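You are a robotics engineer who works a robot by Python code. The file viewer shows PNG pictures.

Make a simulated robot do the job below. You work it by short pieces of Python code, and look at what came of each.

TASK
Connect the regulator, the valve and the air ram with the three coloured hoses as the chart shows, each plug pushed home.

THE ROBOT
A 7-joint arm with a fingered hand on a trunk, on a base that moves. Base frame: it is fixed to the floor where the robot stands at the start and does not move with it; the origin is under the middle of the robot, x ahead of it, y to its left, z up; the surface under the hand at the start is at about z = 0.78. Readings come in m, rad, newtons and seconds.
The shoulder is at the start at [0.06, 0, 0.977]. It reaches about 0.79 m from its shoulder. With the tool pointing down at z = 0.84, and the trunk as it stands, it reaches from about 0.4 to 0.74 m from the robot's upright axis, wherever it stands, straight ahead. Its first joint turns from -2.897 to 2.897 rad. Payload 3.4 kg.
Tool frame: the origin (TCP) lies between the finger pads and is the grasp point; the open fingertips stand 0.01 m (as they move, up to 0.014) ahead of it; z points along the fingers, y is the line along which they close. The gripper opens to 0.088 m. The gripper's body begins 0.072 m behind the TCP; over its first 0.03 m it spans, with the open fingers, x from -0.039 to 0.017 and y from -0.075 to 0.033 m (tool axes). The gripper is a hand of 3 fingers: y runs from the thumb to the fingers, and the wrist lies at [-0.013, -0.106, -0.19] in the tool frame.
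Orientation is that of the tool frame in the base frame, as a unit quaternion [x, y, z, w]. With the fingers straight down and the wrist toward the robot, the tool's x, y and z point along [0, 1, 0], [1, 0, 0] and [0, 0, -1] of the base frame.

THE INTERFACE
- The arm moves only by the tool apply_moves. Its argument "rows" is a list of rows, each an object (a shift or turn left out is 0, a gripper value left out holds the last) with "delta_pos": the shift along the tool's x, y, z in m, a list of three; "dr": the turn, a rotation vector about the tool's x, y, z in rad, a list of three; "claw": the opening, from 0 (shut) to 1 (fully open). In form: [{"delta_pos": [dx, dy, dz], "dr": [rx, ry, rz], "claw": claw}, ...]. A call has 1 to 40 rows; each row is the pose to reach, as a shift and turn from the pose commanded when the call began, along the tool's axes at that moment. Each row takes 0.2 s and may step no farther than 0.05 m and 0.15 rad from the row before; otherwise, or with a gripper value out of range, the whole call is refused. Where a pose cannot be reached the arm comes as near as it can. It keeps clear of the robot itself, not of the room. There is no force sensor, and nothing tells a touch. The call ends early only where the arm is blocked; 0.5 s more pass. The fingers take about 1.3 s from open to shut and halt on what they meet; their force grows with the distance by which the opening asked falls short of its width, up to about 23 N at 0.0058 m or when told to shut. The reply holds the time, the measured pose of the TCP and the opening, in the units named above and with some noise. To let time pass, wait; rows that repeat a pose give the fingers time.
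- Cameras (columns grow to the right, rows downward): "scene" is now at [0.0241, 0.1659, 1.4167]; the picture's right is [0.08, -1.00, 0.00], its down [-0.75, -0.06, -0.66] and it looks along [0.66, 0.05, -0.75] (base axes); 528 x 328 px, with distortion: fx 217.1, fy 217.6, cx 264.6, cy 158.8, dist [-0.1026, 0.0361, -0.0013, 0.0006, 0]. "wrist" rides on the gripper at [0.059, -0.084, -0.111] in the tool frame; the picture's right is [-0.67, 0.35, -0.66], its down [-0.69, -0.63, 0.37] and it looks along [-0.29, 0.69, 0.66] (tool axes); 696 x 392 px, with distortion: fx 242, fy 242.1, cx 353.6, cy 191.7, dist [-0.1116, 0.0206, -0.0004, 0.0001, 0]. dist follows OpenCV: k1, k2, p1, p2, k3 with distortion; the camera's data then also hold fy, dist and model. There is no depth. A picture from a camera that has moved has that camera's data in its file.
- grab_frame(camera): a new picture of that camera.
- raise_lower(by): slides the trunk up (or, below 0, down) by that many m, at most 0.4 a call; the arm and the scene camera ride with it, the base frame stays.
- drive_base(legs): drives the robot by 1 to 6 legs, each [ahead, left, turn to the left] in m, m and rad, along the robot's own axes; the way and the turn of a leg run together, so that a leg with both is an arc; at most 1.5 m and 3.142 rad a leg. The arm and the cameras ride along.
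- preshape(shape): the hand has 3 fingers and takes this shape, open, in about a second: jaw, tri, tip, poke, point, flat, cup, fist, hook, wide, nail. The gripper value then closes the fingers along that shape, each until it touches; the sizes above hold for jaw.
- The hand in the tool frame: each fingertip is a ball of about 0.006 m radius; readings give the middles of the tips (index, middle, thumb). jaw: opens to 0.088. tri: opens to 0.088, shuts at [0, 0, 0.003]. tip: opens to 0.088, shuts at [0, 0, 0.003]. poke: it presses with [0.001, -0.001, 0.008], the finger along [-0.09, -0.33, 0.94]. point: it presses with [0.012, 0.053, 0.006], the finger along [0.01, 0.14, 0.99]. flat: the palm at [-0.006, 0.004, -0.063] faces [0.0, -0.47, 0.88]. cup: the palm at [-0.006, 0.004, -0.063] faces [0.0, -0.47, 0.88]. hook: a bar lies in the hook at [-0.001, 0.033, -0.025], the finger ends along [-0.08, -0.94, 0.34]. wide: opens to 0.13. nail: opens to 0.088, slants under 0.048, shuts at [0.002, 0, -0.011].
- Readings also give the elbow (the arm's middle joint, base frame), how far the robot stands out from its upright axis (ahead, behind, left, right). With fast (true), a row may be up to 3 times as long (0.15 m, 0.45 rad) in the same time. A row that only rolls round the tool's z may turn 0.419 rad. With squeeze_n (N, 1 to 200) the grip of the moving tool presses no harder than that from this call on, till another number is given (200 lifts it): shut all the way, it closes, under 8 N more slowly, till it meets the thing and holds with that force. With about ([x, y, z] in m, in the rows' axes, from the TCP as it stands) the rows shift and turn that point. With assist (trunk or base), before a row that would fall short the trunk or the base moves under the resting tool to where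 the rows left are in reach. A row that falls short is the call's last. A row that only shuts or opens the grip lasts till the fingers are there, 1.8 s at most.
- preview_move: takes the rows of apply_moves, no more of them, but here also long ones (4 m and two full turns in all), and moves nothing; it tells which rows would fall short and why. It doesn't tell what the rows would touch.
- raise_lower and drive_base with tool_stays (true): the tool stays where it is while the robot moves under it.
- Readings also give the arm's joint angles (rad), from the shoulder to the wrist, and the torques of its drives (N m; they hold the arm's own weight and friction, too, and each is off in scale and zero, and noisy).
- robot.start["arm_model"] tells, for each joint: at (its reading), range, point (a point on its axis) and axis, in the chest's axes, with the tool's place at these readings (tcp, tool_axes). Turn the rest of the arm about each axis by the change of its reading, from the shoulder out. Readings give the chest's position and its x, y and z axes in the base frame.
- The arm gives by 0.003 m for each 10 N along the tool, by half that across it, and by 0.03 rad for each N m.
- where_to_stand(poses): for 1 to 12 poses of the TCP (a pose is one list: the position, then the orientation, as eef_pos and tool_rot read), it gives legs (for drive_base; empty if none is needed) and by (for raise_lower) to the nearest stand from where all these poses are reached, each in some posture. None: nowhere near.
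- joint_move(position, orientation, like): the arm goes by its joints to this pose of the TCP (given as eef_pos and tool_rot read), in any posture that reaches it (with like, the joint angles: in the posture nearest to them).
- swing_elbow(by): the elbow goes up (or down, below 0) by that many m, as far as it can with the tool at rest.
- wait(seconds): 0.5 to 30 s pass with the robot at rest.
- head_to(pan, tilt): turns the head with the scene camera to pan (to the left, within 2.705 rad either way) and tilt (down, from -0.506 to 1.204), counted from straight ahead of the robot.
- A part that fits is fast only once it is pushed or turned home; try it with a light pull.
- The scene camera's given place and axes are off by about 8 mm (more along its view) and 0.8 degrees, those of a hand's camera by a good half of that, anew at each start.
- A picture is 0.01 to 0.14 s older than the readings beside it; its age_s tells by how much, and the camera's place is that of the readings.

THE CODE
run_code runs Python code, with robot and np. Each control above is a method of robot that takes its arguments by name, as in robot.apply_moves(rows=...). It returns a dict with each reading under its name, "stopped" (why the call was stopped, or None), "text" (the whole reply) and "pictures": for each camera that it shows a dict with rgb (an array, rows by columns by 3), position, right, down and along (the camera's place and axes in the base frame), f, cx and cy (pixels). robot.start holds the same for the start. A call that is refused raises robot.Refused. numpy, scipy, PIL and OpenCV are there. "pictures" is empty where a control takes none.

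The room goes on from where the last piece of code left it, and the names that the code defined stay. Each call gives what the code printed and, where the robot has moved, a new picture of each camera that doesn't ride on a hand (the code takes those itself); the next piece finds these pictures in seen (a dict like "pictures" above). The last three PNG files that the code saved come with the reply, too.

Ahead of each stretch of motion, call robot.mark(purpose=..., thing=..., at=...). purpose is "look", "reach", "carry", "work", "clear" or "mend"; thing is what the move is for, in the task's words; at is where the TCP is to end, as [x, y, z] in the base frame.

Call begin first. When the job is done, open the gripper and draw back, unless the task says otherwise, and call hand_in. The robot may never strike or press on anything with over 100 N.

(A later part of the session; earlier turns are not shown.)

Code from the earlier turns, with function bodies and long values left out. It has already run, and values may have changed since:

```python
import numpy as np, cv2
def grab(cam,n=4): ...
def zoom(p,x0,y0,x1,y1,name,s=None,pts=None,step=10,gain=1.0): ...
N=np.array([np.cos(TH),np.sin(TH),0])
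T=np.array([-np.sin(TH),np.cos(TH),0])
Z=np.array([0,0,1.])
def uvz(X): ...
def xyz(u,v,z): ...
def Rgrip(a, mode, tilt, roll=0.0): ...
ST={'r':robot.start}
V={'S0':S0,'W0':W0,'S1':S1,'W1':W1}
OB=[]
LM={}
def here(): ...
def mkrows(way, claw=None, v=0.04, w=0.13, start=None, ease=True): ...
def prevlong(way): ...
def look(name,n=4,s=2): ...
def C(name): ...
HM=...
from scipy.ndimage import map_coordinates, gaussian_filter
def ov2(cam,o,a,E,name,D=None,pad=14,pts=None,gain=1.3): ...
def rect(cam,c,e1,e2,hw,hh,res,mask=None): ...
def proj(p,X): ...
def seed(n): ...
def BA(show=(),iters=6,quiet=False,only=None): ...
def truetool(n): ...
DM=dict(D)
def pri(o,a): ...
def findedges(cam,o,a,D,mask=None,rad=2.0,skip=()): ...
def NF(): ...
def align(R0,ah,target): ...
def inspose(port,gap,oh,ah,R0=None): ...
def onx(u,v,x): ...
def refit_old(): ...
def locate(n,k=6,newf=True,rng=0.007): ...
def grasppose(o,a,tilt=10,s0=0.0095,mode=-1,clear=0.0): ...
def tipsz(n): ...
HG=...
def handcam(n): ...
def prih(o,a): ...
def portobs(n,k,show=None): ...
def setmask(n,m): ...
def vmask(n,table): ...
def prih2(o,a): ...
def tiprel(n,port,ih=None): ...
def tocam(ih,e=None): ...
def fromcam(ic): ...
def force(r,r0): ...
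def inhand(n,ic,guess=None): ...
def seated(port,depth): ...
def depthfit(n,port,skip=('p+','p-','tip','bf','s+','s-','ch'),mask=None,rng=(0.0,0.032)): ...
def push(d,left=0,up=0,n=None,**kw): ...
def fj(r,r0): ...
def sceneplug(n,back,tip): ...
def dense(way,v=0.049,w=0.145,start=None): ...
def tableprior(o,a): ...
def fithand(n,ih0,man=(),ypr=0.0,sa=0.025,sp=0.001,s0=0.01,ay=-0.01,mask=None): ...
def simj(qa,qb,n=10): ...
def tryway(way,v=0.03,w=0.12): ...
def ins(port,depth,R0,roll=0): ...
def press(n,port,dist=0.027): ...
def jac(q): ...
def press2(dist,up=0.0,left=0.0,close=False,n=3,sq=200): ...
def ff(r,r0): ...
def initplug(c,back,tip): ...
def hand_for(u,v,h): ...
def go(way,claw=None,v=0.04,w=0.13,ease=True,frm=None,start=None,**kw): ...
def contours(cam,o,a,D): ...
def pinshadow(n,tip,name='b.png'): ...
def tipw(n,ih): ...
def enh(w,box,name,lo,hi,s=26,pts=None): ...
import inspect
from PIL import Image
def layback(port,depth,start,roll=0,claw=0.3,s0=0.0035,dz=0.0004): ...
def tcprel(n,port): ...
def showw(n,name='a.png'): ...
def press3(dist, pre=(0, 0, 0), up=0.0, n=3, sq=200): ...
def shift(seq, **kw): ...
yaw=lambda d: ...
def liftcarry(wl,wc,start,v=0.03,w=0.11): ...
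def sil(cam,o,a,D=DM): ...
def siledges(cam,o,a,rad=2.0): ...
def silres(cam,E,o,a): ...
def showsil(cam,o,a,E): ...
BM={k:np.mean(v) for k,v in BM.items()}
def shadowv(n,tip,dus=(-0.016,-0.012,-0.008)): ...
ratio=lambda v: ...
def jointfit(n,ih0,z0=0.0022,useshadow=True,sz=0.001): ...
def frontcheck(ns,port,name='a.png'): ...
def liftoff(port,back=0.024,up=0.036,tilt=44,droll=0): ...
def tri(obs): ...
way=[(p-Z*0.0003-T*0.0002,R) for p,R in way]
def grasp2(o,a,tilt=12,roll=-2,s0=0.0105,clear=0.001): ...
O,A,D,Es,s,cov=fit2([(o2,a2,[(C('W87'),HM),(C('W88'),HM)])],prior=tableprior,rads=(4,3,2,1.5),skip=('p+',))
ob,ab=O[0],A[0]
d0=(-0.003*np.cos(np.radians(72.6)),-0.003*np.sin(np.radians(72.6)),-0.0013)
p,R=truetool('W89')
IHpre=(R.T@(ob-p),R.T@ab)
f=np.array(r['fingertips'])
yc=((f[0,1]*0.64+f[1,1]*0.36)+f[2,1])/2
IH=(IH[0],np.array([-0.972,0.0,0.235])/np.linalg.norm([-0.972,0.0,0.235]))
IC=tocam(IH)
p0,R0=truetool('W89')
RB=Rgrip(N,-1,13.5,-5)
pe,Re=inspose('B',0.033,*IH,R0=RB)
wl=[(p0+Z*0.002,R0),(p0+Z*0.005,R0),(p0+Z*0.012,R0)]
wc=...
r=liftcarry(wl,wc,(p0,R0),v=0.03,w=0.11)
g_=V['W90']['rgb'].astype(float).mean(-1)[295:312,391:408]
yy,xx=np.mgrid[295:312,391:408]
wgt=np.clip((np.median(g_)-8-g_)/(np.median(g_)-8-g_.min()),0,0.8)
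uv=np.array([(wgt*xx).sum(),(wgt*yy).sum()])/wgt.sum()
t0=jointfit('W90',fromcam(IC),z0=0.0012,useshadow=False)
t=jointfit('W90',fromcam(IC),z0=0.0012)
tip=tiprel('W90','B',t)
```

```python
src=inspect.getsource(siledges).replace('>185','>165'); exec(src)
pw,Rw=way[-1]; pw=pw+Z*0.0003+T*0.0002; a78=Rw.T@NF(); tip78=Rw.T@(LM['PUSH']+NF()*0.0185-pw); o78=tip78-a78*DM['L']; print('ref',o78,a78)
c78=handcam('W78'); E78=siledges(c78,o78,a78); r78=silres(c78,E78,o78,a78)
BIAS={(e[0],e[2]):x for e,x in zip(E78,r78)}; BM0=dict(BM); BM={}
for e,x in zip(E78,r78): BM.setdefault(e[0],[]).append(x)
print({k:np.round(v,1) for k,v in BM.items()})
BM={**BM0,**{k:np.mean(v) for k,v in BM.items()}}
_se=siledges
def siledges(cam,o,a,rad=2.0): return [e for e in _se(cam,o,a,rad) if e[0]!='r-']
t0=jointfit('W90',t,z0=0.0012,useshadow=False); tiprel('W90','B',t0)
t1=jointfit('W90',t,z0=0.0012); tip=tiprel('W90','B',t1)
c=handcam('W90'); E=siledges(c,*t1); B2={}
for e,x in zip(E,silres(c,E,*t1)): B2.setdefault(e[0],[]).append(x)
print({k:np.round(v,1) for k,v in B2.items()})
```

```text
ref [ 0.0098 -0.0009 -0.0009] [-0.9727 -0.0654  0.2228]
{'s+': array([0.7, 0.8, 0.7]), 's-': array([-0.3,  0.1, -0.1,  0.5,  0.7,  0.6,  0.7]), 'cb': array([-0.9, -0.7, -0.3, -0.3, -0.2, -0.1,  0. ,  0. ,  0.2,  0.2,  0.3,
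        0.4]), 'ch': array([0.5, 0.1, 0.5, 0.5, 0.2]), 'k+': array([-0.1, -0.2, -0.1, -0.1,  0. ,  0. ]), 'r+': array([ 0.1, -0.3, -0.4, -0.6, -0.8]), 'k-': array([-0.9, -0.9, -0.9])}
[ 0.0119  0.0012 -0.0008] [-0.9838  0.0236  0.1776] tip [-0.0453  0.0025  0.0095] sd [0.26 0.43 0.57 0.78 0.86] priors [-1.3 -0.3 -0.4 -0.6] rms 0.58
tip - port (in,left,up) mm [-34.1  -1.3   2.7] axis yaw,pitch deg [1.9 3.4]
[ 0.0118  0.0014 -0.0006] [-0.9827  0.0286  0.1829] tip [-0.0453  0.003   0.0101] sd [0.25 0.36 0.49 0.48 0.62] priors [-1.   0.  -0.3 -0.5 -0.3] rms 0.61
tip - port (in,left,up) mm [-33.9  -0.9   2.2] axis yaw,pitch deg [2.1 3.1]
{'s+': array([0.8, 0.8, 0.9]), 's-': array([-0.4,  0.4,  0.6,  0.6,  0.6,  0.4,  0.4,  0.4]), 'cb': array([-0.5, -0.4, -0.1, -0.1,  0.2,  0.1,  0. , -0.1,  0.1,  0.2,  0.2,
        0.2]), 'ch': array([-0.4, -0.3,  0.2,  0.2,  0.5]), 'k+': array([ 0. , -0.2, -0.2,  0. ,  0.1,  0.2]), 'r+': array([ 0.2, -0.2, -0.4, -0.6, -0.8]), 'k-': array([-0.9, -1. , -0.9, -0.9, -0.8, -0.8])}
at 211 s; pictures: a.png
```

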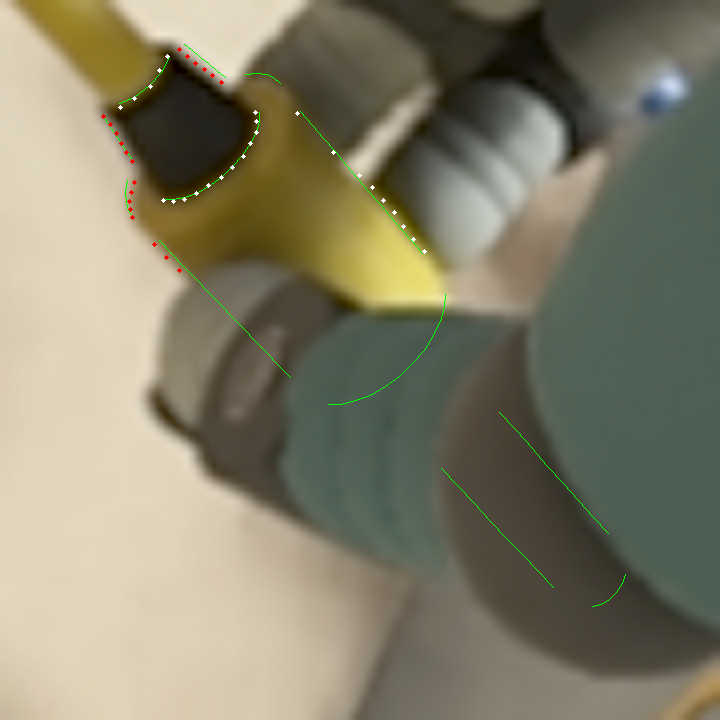

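```python
IH=t1; IC=tocam(IH); R0=Rgrip(N,-1,10.5,-6.5); tg=inspose('B',0.005,*IH,R0=R0)
pf,Rf=ins('B',0.0185,R0); wr=uvz(pf+Rf@np.array([-0.013,-0.106,-0.19])); sh=uvz(np.array(ST['r']['chest position']))+np.array([0.06,0,0]); print(wr,np.linalg.norm(wr-sh))
o_,a_=seated('B',0.015); Rp=Rgrip(NF(),-1,58,-3); pp=o_-a_*0.007-Rp[:,2]*0.003
rows=mkrows([tg,(pf,Rf),(pp,Rp),(pp+NF()*0.03,Rp)],v=0.02,w=0.12,start=truetool('W90')); t_=robot.preview_move(rows=rows)['text']; print(t_); assert t_.startswith('every')
robot.mark(purpose='carry',thing=ST['thing'],at=list(map(float,tg[0])))
r=go([tg],v=0.009,w=0.04,frm='W90')
locate('W91',k=10); 
t=jointfit('W91',IH,z0=0.0012); tiprel('W91','B',t); tip=tiprel('W91','B'); pinshadow('W91',tip,'c.png')
zoom(V['W91'],290,200,420,340,'b.png',gain=1.3,pts=np.array([proj(C('W91'),LM['B']),proj(C('W91'),tip)]))
```

```text
[ 0.672  -0.522   1.0321] 0.5633240295805507
every row is in reach
fingertips at the last pose, as now bent (base frame): [[0.814, -0.095, 0.826], [0.819, -0.091, 0.838], [0.823, -0.115, 0.832]]
t 211.9 stopped None gap 0.0161 q [0.74, 1.072, 0.766, 0.953, -0.101, 1.253, -1.878] tq [0.27, -14.58, 3.26, -3.59, 0.51, 0.0, 0.09]
4 rows; tips [[0.0048, 0.013, 0.0024], [-0.0088, 0.0142, 0.002], [0.001, -0.0088, 0.0006]]
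W [ -0.1  -2.6   4.9 -11.8  10.7   8.2] [0.2 0.1 0.2 0.7 0.5 0.6] planes [0.7804 0.7262 0.0081] [0.0003 0.0002 0.001 ] fing [ 0.3 -0.1 -0.4  0.1 -0.3  0.6 -0.3  0.6  0.9  1.6]
W91 10 med 0.08 [-0.6 -1.3  0.8  0.7  3.   0.4]
true tool [ 0.674  -0.437   0.8319] err mm [-0.2  1.8 -0.3] deg [-0.05  0.02 -0.19]
[ 0.0118  0.0013 -0.0004] [-0.9848  0.0261  0.1716] tip [-0.0455  0.0028  0.0096] sd [0.4  0.53 0.71 0.67 0.94] priors [-1.1  0.1 -0.5 -0.5  0.4] rms 0.64
tip - port (in,left,up) mm [-5.1  1.5  0.3] axis yaw,pitch deg [-0.3  0.6]
tip - port (in,left,up) mm [-5.2  1.7 -0.3] axis yaw,pitch deg [-0.2 -0. ]
W91 tip [ 0.7205 -0.436   0.8301] shadow offset mm [-29.9, -29.9, -29.9, -29.6] ratio -0.6
b.png origin 290 200 scale 7
at 212 s; pictures: scene, a.png, c.png, b.png
```

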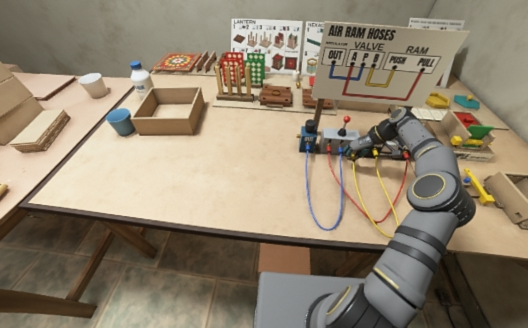

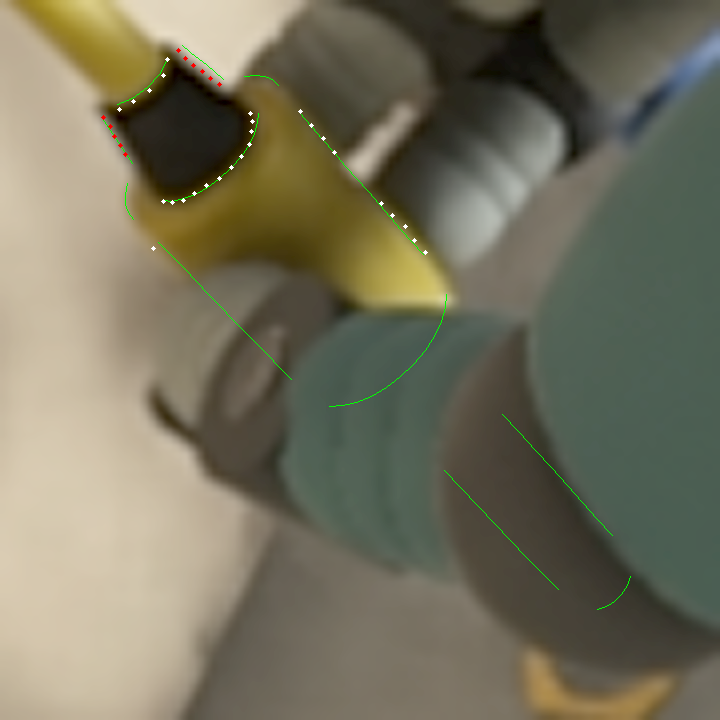

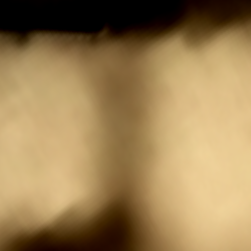

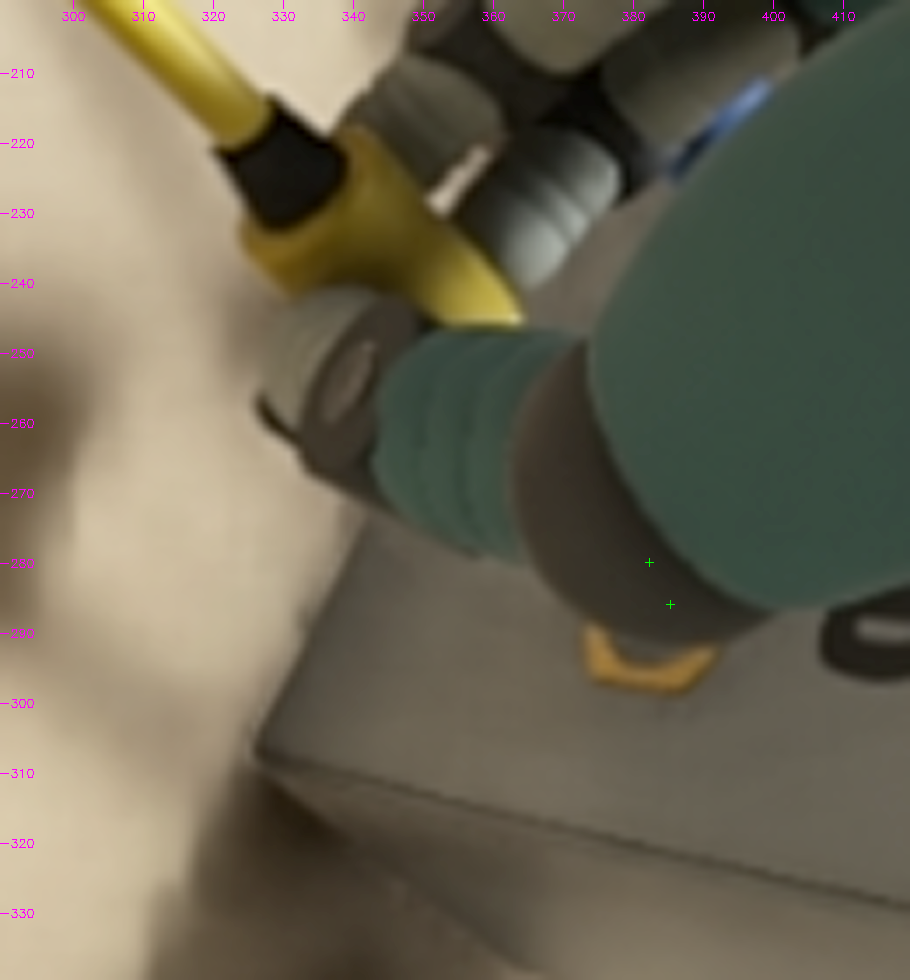

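```python
a_=t[1]+IH[1]; IH=((t[0]+IH[0])/2,a_/np.linalg.norm(a_))
way=[ins('B',-0.0025,R0),ins('B',0.006,R0),ins('B',0.0185,R0)]
robot.mark(purpose='work',thing=ST['thing'],at=list(map(float,way[-1][0])))
r0=ST['r']; r=go(way,v=0.004,ease=False,frm='W91'); ff(r,r0)
locate('W92'); tiprel('W92','B'); d=depthfit('W92','B',mask=HG); ov2(C('W92'),*ST['fit'],ST['E'],'a.png',pad=25)
```

```text
t 213.7 stopped None gap 0.0157 q [0.606, 1.208, 0.737, 0.637, -0.127, 1.4, -1.878] tq [-0.56, -15.21, 2.83, -5.07, 0.61, -1.21, -0.07]
7 rows; tips [[0.0035, 0.0133, 0.0028], [-0.009, 0.0125, 0.0029], [0.0022, -0.0089, 0.0004]]
F (in,left,up) [ 6.  -1.  -0.2]
W [ -0.1  -2.6   4.9 -11.7  10.7   8.2] [0.2 0.1 0.2 0.7 0.5 0.6] planes [0.7804 0.7262 0.0084] [0.0003 0.0002 0.001 ] fing [ 0.3 -0.1 -0.4  0.1 -0.3  0.6 -0.3  0.6  0.9  1.7]
W92 13 med 0.12 [-1.4  0.7 -0.2  0.9  3.7  0.8]
true tool [ 0.6958 -0.4388  0.833 ] err mm [-1.9  0.2  0.9] deg [-0.17  0.14  0.39]
tip - port (in,left,up) mm [16.6  0.5  0.7] axis yaw,pitch deg [ 0.4 -0.1]
W92 B edges 12 depth mm 15.0 rear off axis mm 0.1
a.png origin 294 188 scale 7
at 214 s; pictures: scene, a.png
```

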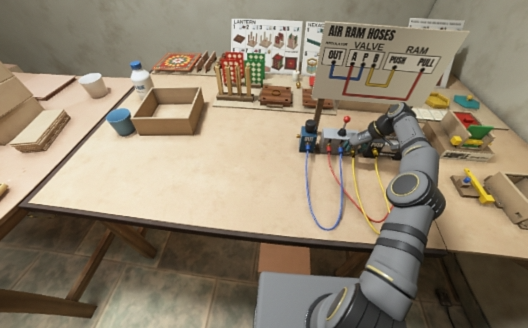

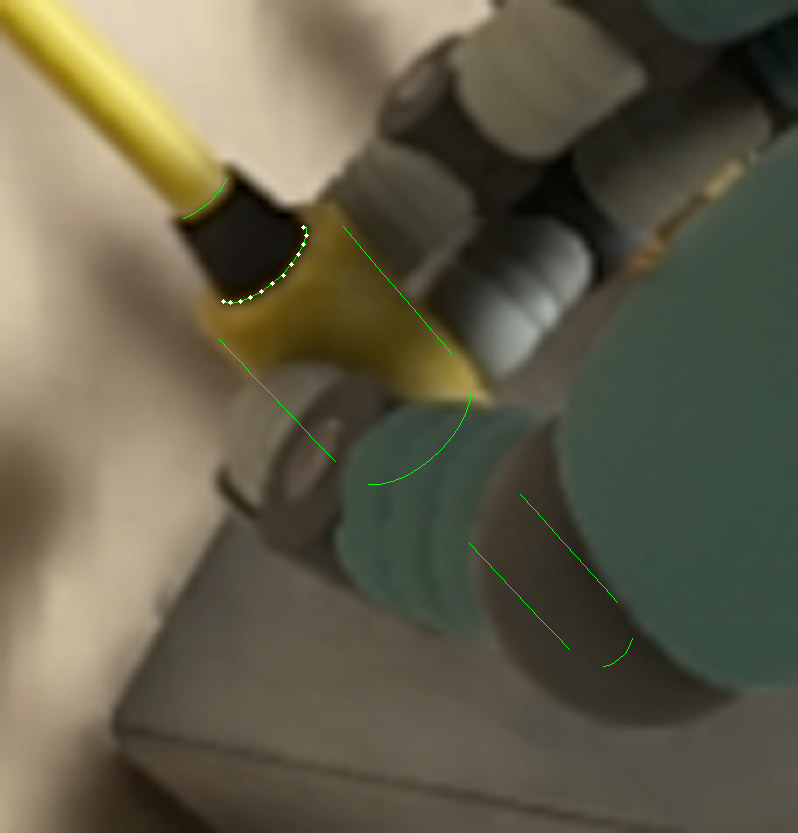

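```python
ST['thing']='yellow hose plug in valve port B'
rb=layback('B',0.0148,way[-1],roll=-5,claw=0.27,s0=-0.0075,dz=-0.0012)
locate('W93'); tcprel('W93','B'); d=depthfit('W93','B',skip=('p+','p-','tip'),mask=HM); showw('W93'); ov2(C('W93'),*ST['fit'],ST['E'],'b.png',pad=40)
```

```text
every row is in reach
t 216.6 stopped None gap 0.0238 q [1.403, 1.215, 1.22, 1.728, -0.03, 0.443, -2.712] tq [0.61, -9.9, 6.16, -1.33, 0.35, -0.14, 0.03]
W [ -0.1  -2.6   4.9 -11.7  10.7   8.2] [0.2 0.1 0.2 0.7 0.5 0.6] planes [0.7804 0.7263 0.0082] [0.0003 0.0002 0.001 ] fing [ 0.3 -0.1 -0.4  0.1 -0.3  0.6 -0.3  0.6  0.9  1.7]
true tool [ 0.6712 -0.4379  0.8311] err mm [-1.  -0.8  0.4] deg [ 0.16 -0.14 -0.1 ]
TCP - port (in,left,up) mm [-54.5  -0.6   0.7]
   index [-54.9  16.7  -6.4]
   middle [-47.4  17.2   5.7]
   thumb [-52.9 -18.4   1. ]
W93 B edges 22 depth mm 15.4 rear off axis mm -1.9
b.png origin 284 202 scale 6
at 217 s; pictures: scene, a.png, b.png
```

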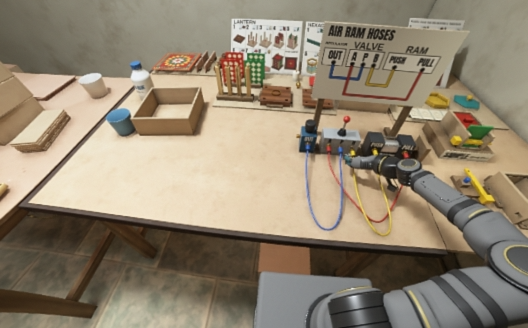

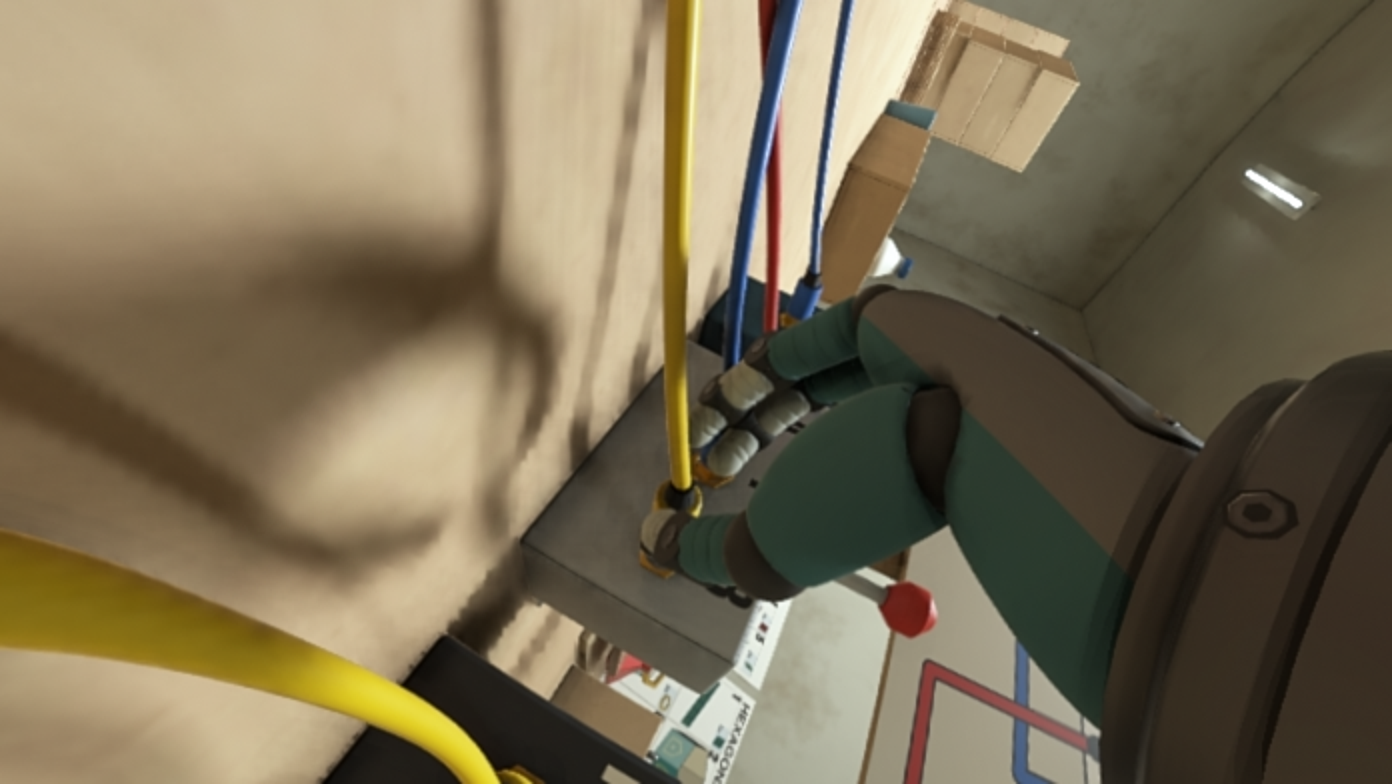

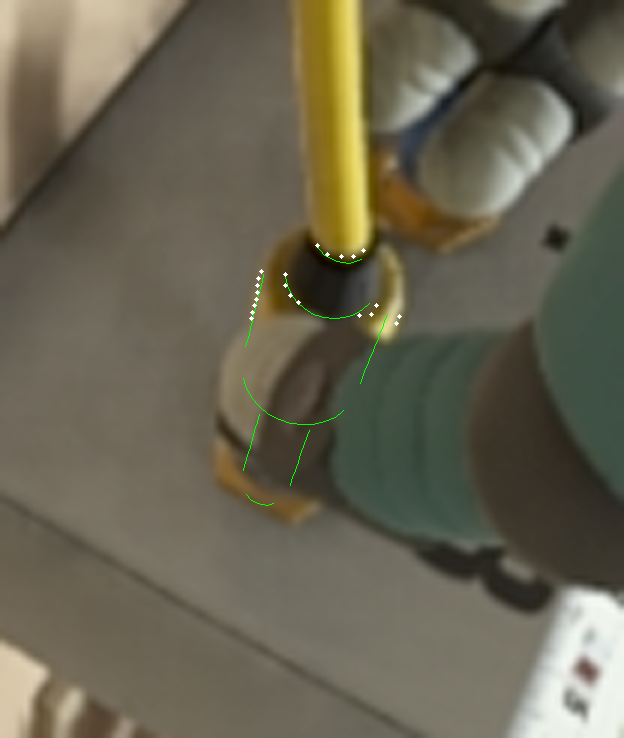

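```python
robot.mark(purpose='work',thing=ST['thing'],at=list(map(float,LM['B']-NF()*0.037+Z*0.001)))
d0=(0.001,0.0002,-0.0008)
r=shift([(d0,0.2),(d0,0.0)],squeeze_n=14); ff(r,rb)
locate('W94'); v_=tcprel('W94','B'); zoom(V['W94'],290,190,400,320,'b.png',gain=1.3,pts=np.array([proj(C('W94'),LM['B'])]))
p,R=here(); prevlong([(p+NF()*0.032,R)])
```

```text
t 218.6 stopped None gap 0.0024 q [1.405, 1.215, 1.222, 1.733, -0.028, 0.442, -2.709] tq [1.26, -10.24, 5.6, -2.76, 0.26, -0.59, -0.02]
[[0.0052, 0.0046, 0.0041], [-0.0094, 0.0067, 0.0036], [-0.0001, -0.0116, 0.0029]]
F (in,left,up) [ 2.2 -2.1 -0.9]
W [ -0.1  -2.6   4.9 -11.7  10.7   8.2] [0.2 0.1 0.2 0.7 0.5 0.6] planes [0.7804 0.7262 0.0084] [0.0003 0.0002 0.001 ] fing [ 0.3 -0.1 -0.4  0.1 -0.3  0.6 -0.3  0.6  0.9  1.7]
TCP - port (in,left,up) mm [-53.8   1.8   2.2]
   index [-53.1   5.8  -4.7]
   middle [-45.8   8.9   7.7]
   thumb [-51.3  -9.9   1.7]
b.png origin 290 190 scale 7
every row is in reach
fingertips at the last pose, as now bent (base frame): [[0.821, -0.103, 0.823], [0.825, -0.098, 0.837], [0.828, -0.116, 0.831]]
at 219 s; pictures: scene, b.png
```

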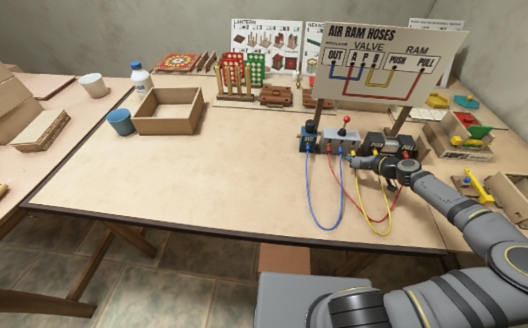

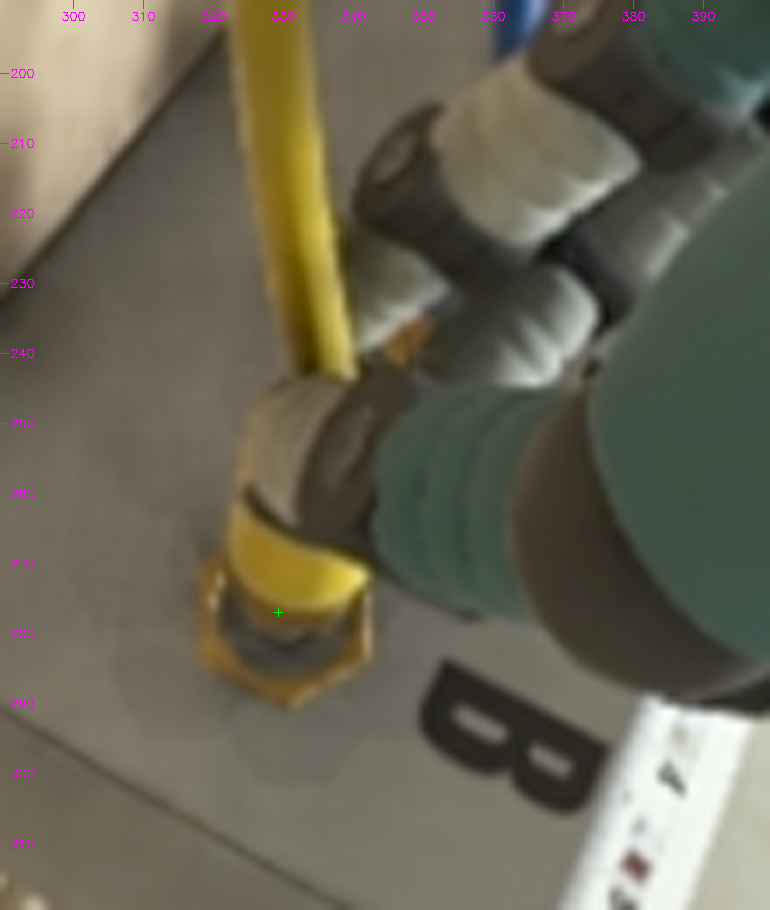

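```python
r=press2(0.0255,up=-0.0008,left=-0.0002,n=5,sq=200)
locate('W95',k=2); tcprel('W95','B'); frontcheck(['W94','W95'],'B')
```

```text
t 220.4 stopped None gap 0.002 q [1.328, 1.23, 1.203, 1.637, -0.037, 0.473, -2.691] tq [-2.64, -10.57, 8.24, -7.81, 0.33, -4.36, -0.53]
[[0.0081, 0.0042, 0.0037], [-0.0086, 0.0028, 0.0008], [0.0025, -0.0101, 0.0029]]
F (in,left,up) [32.9 -1.7 -6.3]
W [ -0.1  -2.6   4.9 -11.7  10.7   8.2] [0.2 0.1 0.2 0.7 0.5 0.6] planes [0.7804 0.7263 0.0082] [0.0003 0.0002 0.001 ] fing [ 0.3 -0.1 -0.4  0.1 -0.3  0.6 -0.3  0.6  0.9  1.6]
TCP - port (in,left,up) mm [-37.7   1.1   2.3]
   index [-38.8   4.5  -6.8]
   middle [-32.4   4.5   8.9]
   thumb [-36.5  -9.3  -0.4]
at 221 s; pictures: scene, a.png
```

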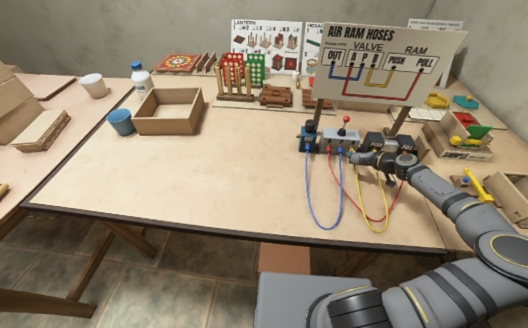

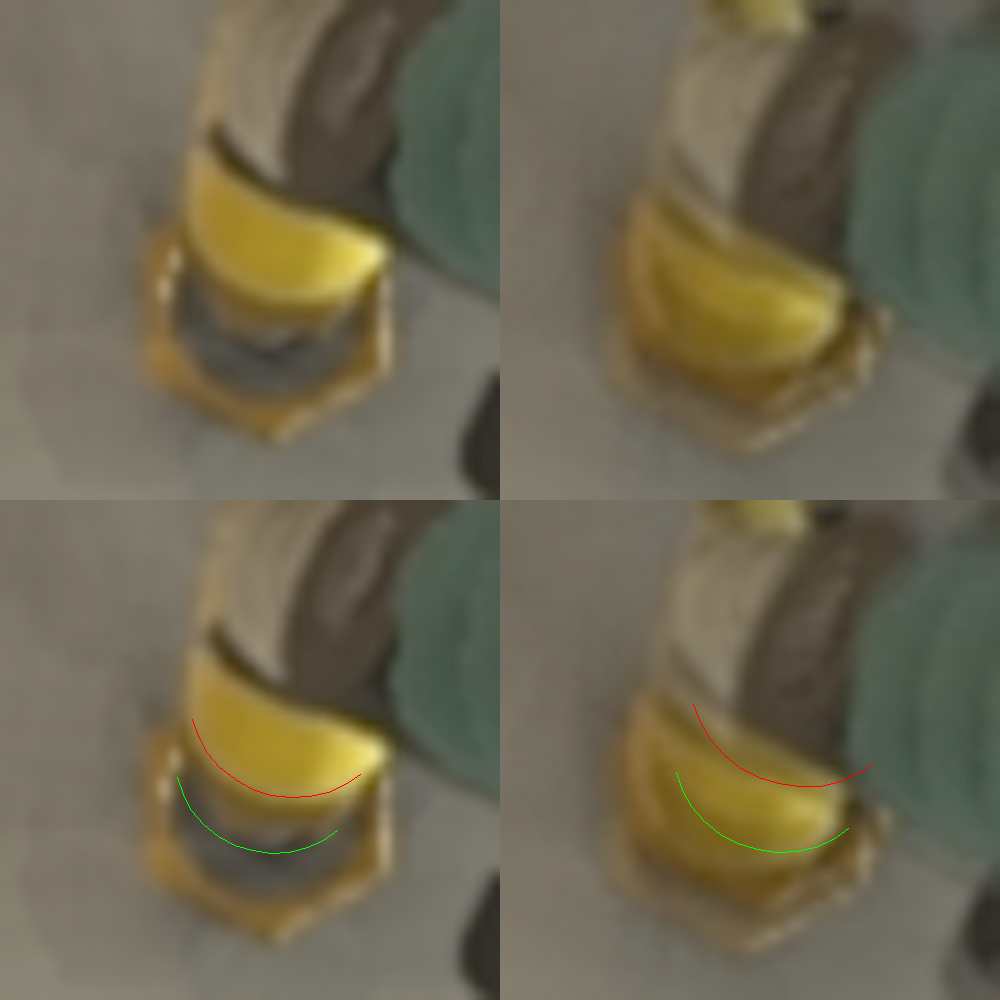

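```python
w=look('W96',4); zoom(w,290,200,400,320,'c.png',gain=1.3)
r=liftoff('B')
locate('W97'); d=depthfit('W97','B',skip=('p+','p-','tip'),mask=HM); ov2(C('W97'),*ST['fit'],ST['E'],'b.png',pad=50); showw('W97')
```

```text
c.png origin 290 200 scale 8
z tool after [ 0.6954 -0.0514 -0.7168]
t 222.6 stopped None gap 0.0309 q [1.237, 0.983, 1.124, 1.546, 0.005, 0.705, -2.402] tq [-0.18, -11.09, 4.65, -3.11, 0.46, -0.04, 0.09]
W [ -0.1  -2.6   4.9 -11.7  10.7   8.2] [0.2 0.1 0.2 0.7 0.5 0.6] planes [0.7804 0.7262 0.0084] [0.0003 0.0002 0.001 ] fing [ 0.3 -0.1 -0.4  0.1 -0.3  0.6 -0.3  0.6  0.9  1.7]
W97 3 med 0.18 [-0.1  0.1 -0.1 -0.8 -0.4 -0.1]
W97 B edges 49 depth mm 29.0 rear off axis mm -0.5
b.png origin 242 185 scale 5
at 223 s; pictures: scene, c.png, b.png, a.png
```

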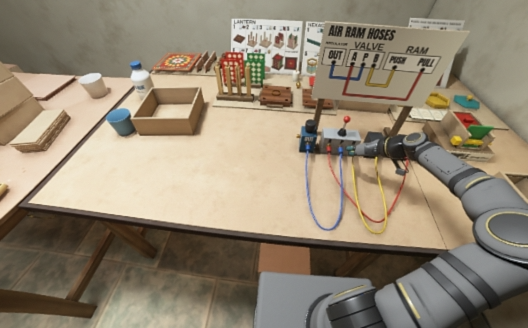

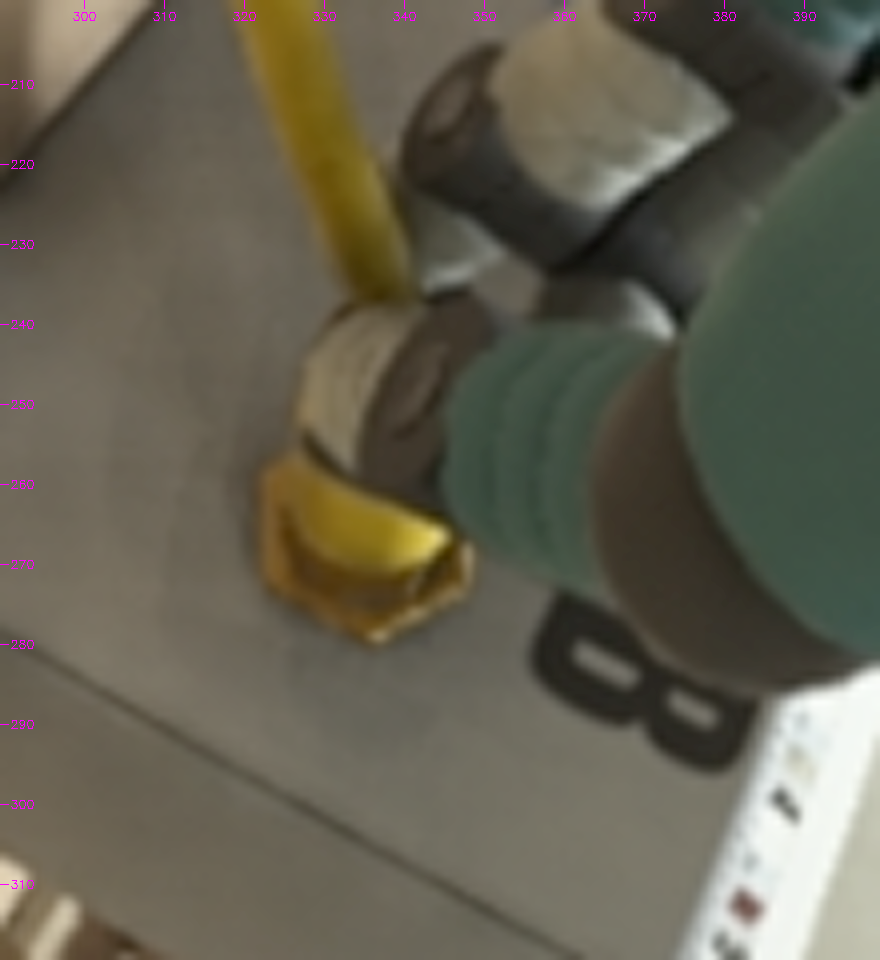

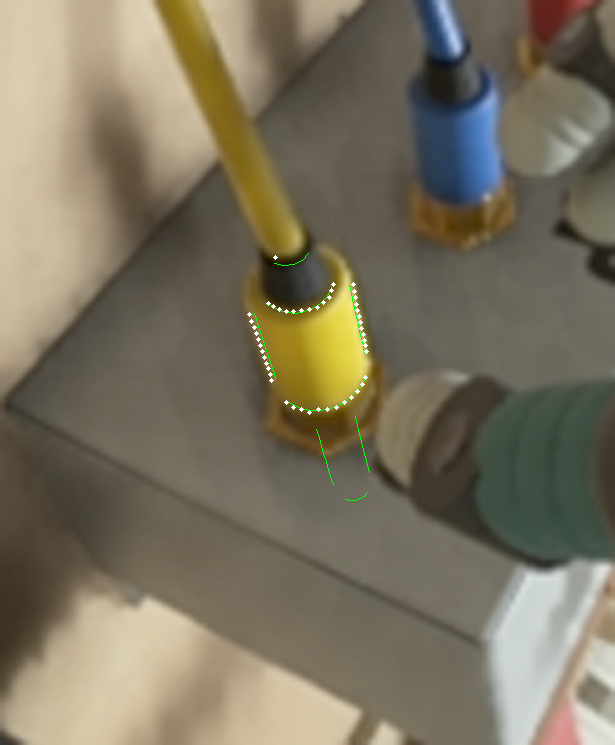

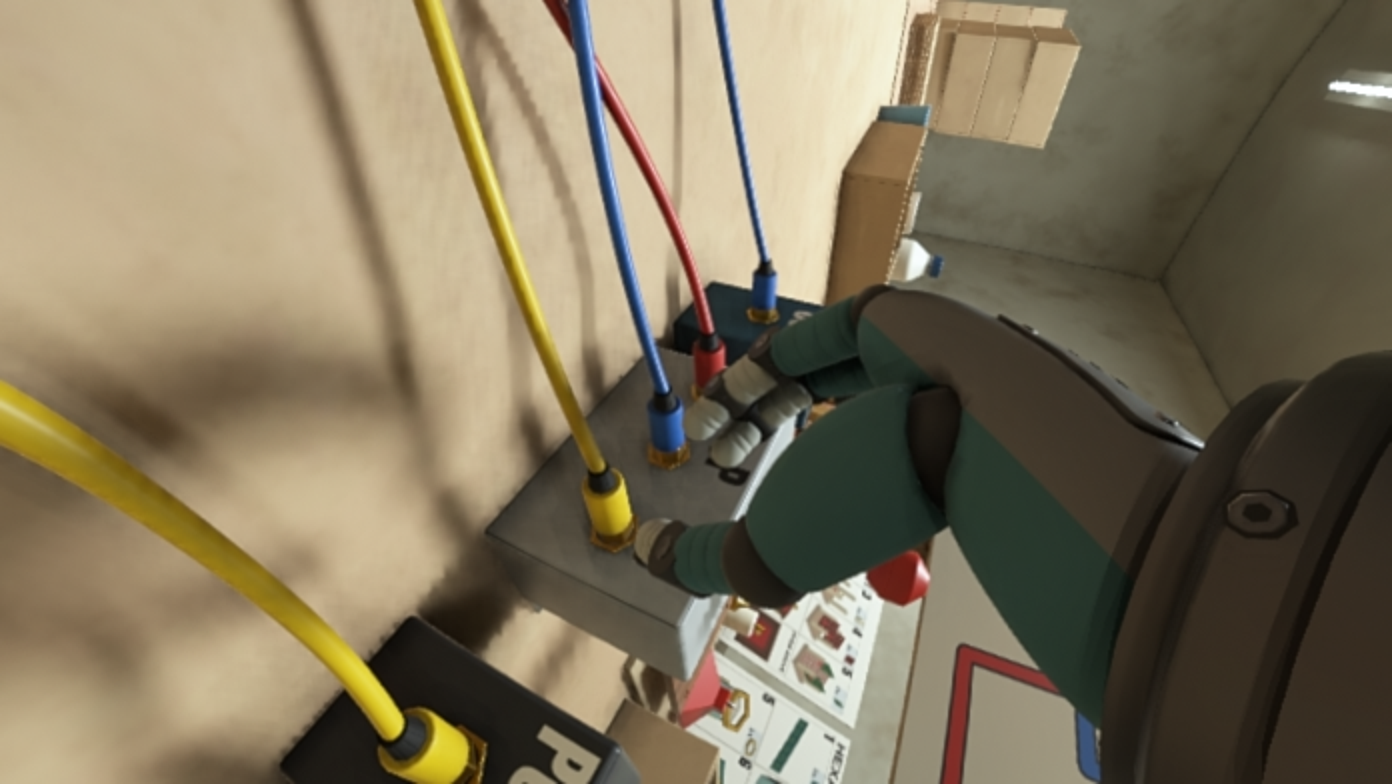

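```python
ims=[]
for n,k in (('W63','P'),('W74','OUT'),('W85','PUSH'),('W97','B')):
    c=C(n); u0,v0=proj(c,LM[k]); s=8; M=np.array([[s,0,-(u0-23)*s],[0,s,-(v0-42)*s]])
    im=cv2.warpAffine(V[n]['rgb'],M,(46*s,60*s),flags=cv2.INTER_CUBIC); im=(255*(im/255.)**(1/1.7)).astype(np.uint8).copy()
    cv2.drawMarker(im,(23*s,42*s),(0,255,0),cv2.MARKER_CROSS,9,1); cv2.putText(im,k,(5,20),0,.7,(255,0,255),2); ims.append(im); print(n,k,(uvz(c['position']-LM[k])*1000).round(1))
Image.fromarray(np.hstack(ims)).save('a.png')
ims=[]
for n,k in (('W61','P'),('W73','OUT'),('W84','PUSH'),('W96','B')):
    im=cv2.resize(V[n]['rgb'][245:295,315:361],None,fx=8,fy=8,interpolation=cv2.INTER_CUBIC); im=(255*(im/255.)**(1/1.7)).astype(np.uint8).copy(); cv2.putText(im,k,(5,20),0,.7,(255,0,255),2); ims.append(im)
Image.fromarray(np.hstack(ims)).save('b.png')
for k,col in (('P','b'),('OUT','b'),('A','r'),('PUSH','y')):
    COL=col
    try: depthfit('W97',k,skip=('p+','p-','tip'),mask=HM,rng=(0.012,0.034))
    except Exception as e: print(k,e)
zoom(V['W97'],170,330,290,392,'c.png',gain=1.6)
```

```text
W63 P [-170.5  -79.5   71.5]
W74 OUT [-167.2  -79.7   76.1]
W85 PUSH [-169.2  -76.1   77.9]
W97 B [-168.5  -77.8   80. ]
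W97 P edges 45 depth mm 29.2 rear off axis mm -0.1
W97 OUT edges 48 depth mm 28.9 rear off axis mm -0.4
W97 A edges 35 depth mm 29.1 rear off axis mm -0.7
W97 PUSH edges 35 depth mm 27.5 rear off axis mm 0.3
c.png origin 170 330 scale 11
at 223 s; pictures: a.png, b.png, c.png
```

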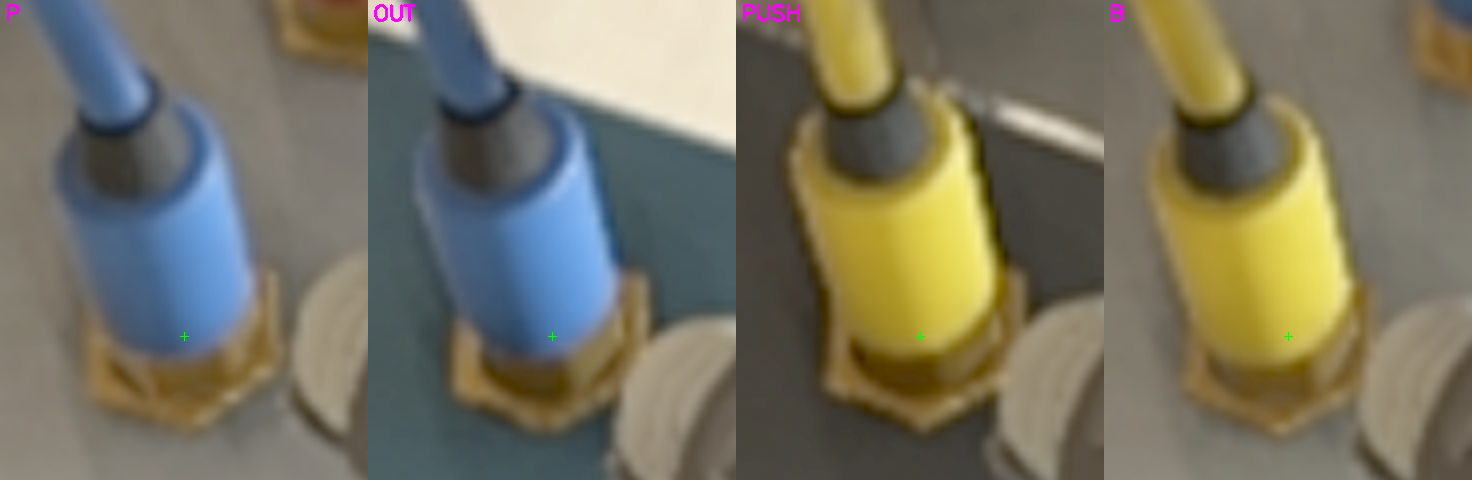

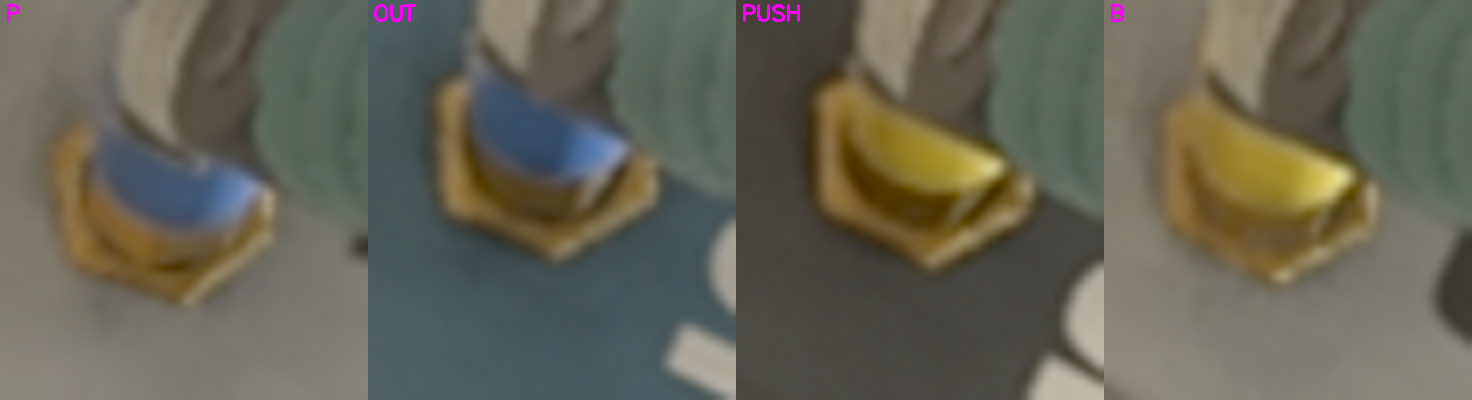

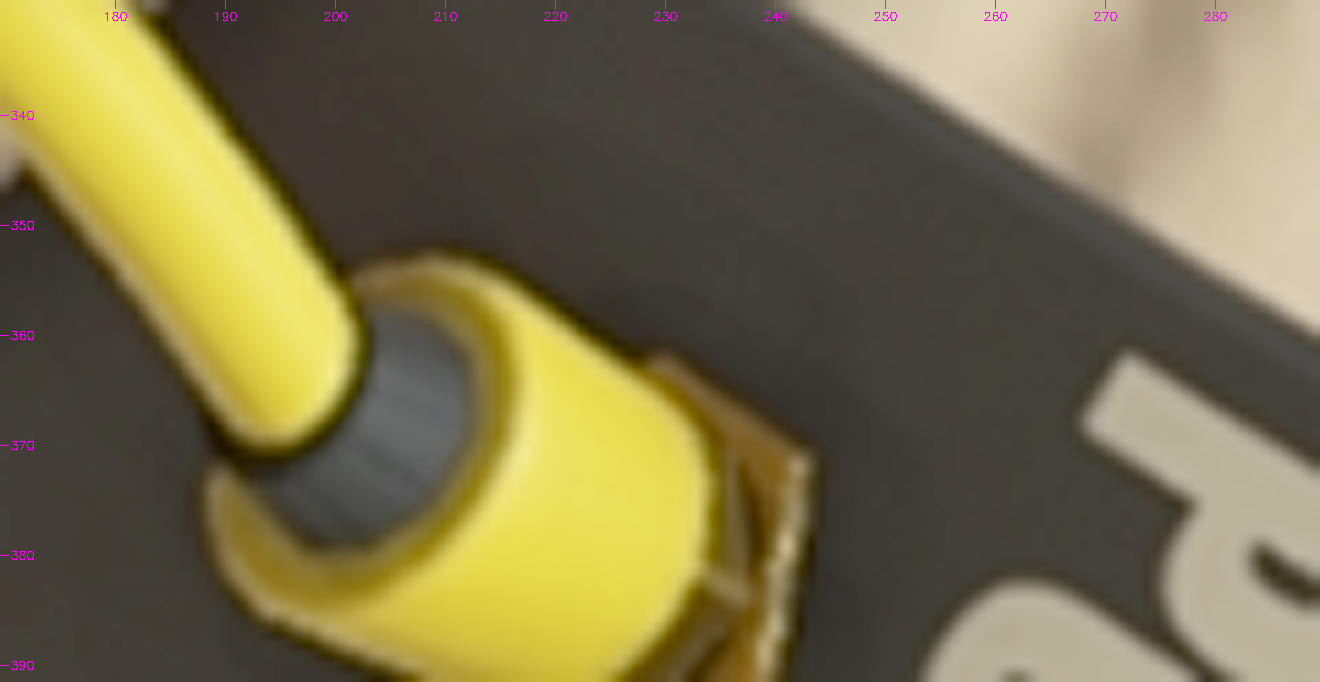

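```python
def hexcentre(n,k,show=None):
    c=C(n); nf=NF(); tf=np.cross(Z,nf); res=0.0001
    im,_=rect(c,LM[k],-tf,-Z,0.017,0.017,res); y=gaussian_filter(im[...,0]-im[...,2],3); c0=(im.shape[0]-1)/2
    pts=[]
    for ang in HA:       # outward normals of the flats on the near side (image x right, y down)
        nr=np.array([np.cos(ang),np.sin(ang)]); tg=np.array([-nr[1],nr[0]]); ds=[]
        for t in np.arange(-0.003,0.0031,0.001):
            rr=np.arange(0.0075,0.0145,0.00005); P=c0+(np.outer(rr,nr)+t*tg)/res; pr=map_coordinates(y,[P[:,1],P[:,0]],order=1); g=pr[:-20]-pr[20:]; ds.append(rr[10:-10][np.argmax(g)])
        pts.append(np.median(ds))
    if show is not None: show.append(np.clip(255*(im/255).clip(0)**(1/1.7),0,255).astype(np.uint8))
    return np.array(pts)
sh=[]; HA=np.radians([0,60,-60,120])
for n,k in (('W63','P'),('W74','OUT'),('W85','PUSH'),('W97','B')): print(n,k,(hexcentre(n,k,sh)*1000).round(2))
Image.fromarray(np.hstack(sh)).save('a.png')
```

```text
W63 P [ 9.1   9.75  9.35 12.15]
W74 OUT [ 9.5 10.   9.4 10.7]
W85 PUSH [ 8.7   9.05  9.55 13.95]
W97 B [10.   10.    9.7  13.95]
at 223 s; pictures: a.png
```

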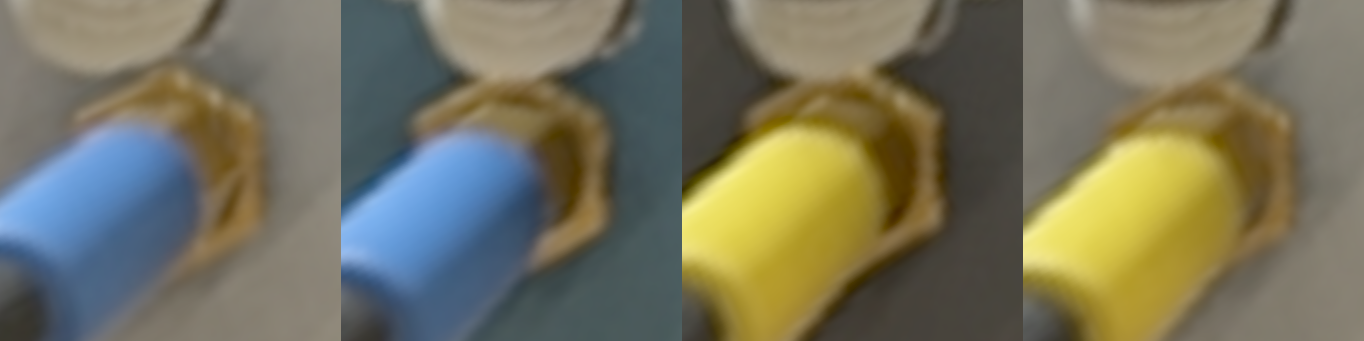

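```python
p0,R0=truetool('W97')
wa=(p0+Z*0.04-N*0.04,Rgrip(N,-1,40,-3)); wb=(xyz(0.54,-0.46,0.96),Rgrip(N,-1,33))
robot.mark(purpose='clear',thing='the three hoses',at=list(map(float,wb[0])))
r=go([wa,wb],claw=1.0,v=0.03,w=0.1,frm='W97',squeeze_n=200)
locate('W98'); showw('W98','b.png')
S=grab('scene',10); zoom(S,280,10,450,250,'a.png',step=20,s=4)
Image.fromarray(S['rgb']).resize((1584,984),Image.BICUBIC).save('c.png')
for k,col in (('OUT','b'),('A','r'),('P','b'),('B','y'),('PUSH','y'),('PULL','r')):
    COL=col
    try: depthfit('W98',k,skip=('p+','p-','tip'),mask=None,rng=(0.012,0.034))
    except Exception as e: print(k,'not measured',e)
```

```text
t 224.5 stopped None gap 0.0857 q [1.775, 0.667, 1.422, 1.784, 0.187, 1.065, -2.297] tq [0.24, -6.33, 3.82, -4.06, 0.57, 0.05, 0.08]
7 rows; tips [[0.005, 0.0484, 0.0018], [-0.0091, 0.0497, 0.0039], [0.0, -0.0503, 0.0005]]
W [ -0.1  -2.6   4.9 -11.8  10.7   8.3] [0.2 0.1 0.2 0.7 0.5 0.6] planes [0.7804 0.7263 0.0082] [0.0003 0.0002 0.001 ] fing [ 0.3 -0.1 -0.4  0.1 -0.3  0.6 -0.3  0.6  0.9  1.6]
W98 31 med 0.15 [ 0.9  0.  -1.1 -1.4 -1.5 -1.9]
true tool [ 0.5416 -0.4596  0.9595] err mm [ 1.6  0.4 -0.5] deg [-0.09 -0.41 -0.04]
a.png origin 280 10 scale 4
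W98 OUT edges 50 depth mm 27.6 rear off axis mm 0.3
W98 A edges 50 depth mm 27.7 rear off axis mm 0.3
W98 P edges 53 depth mm 28.3 rear off axis mm 1.0
W98 B edges 53 depth mm 28.1 rear off axis mm 0.6
W98 PUSH edges 53 depth mm 28.7 rear off axis mm 0.6
W98 PULL edges 0 depth mm 12.0 rear off axis mm 0.0
at 225 s; pictures: scene, b.png, a.png, c.png
```

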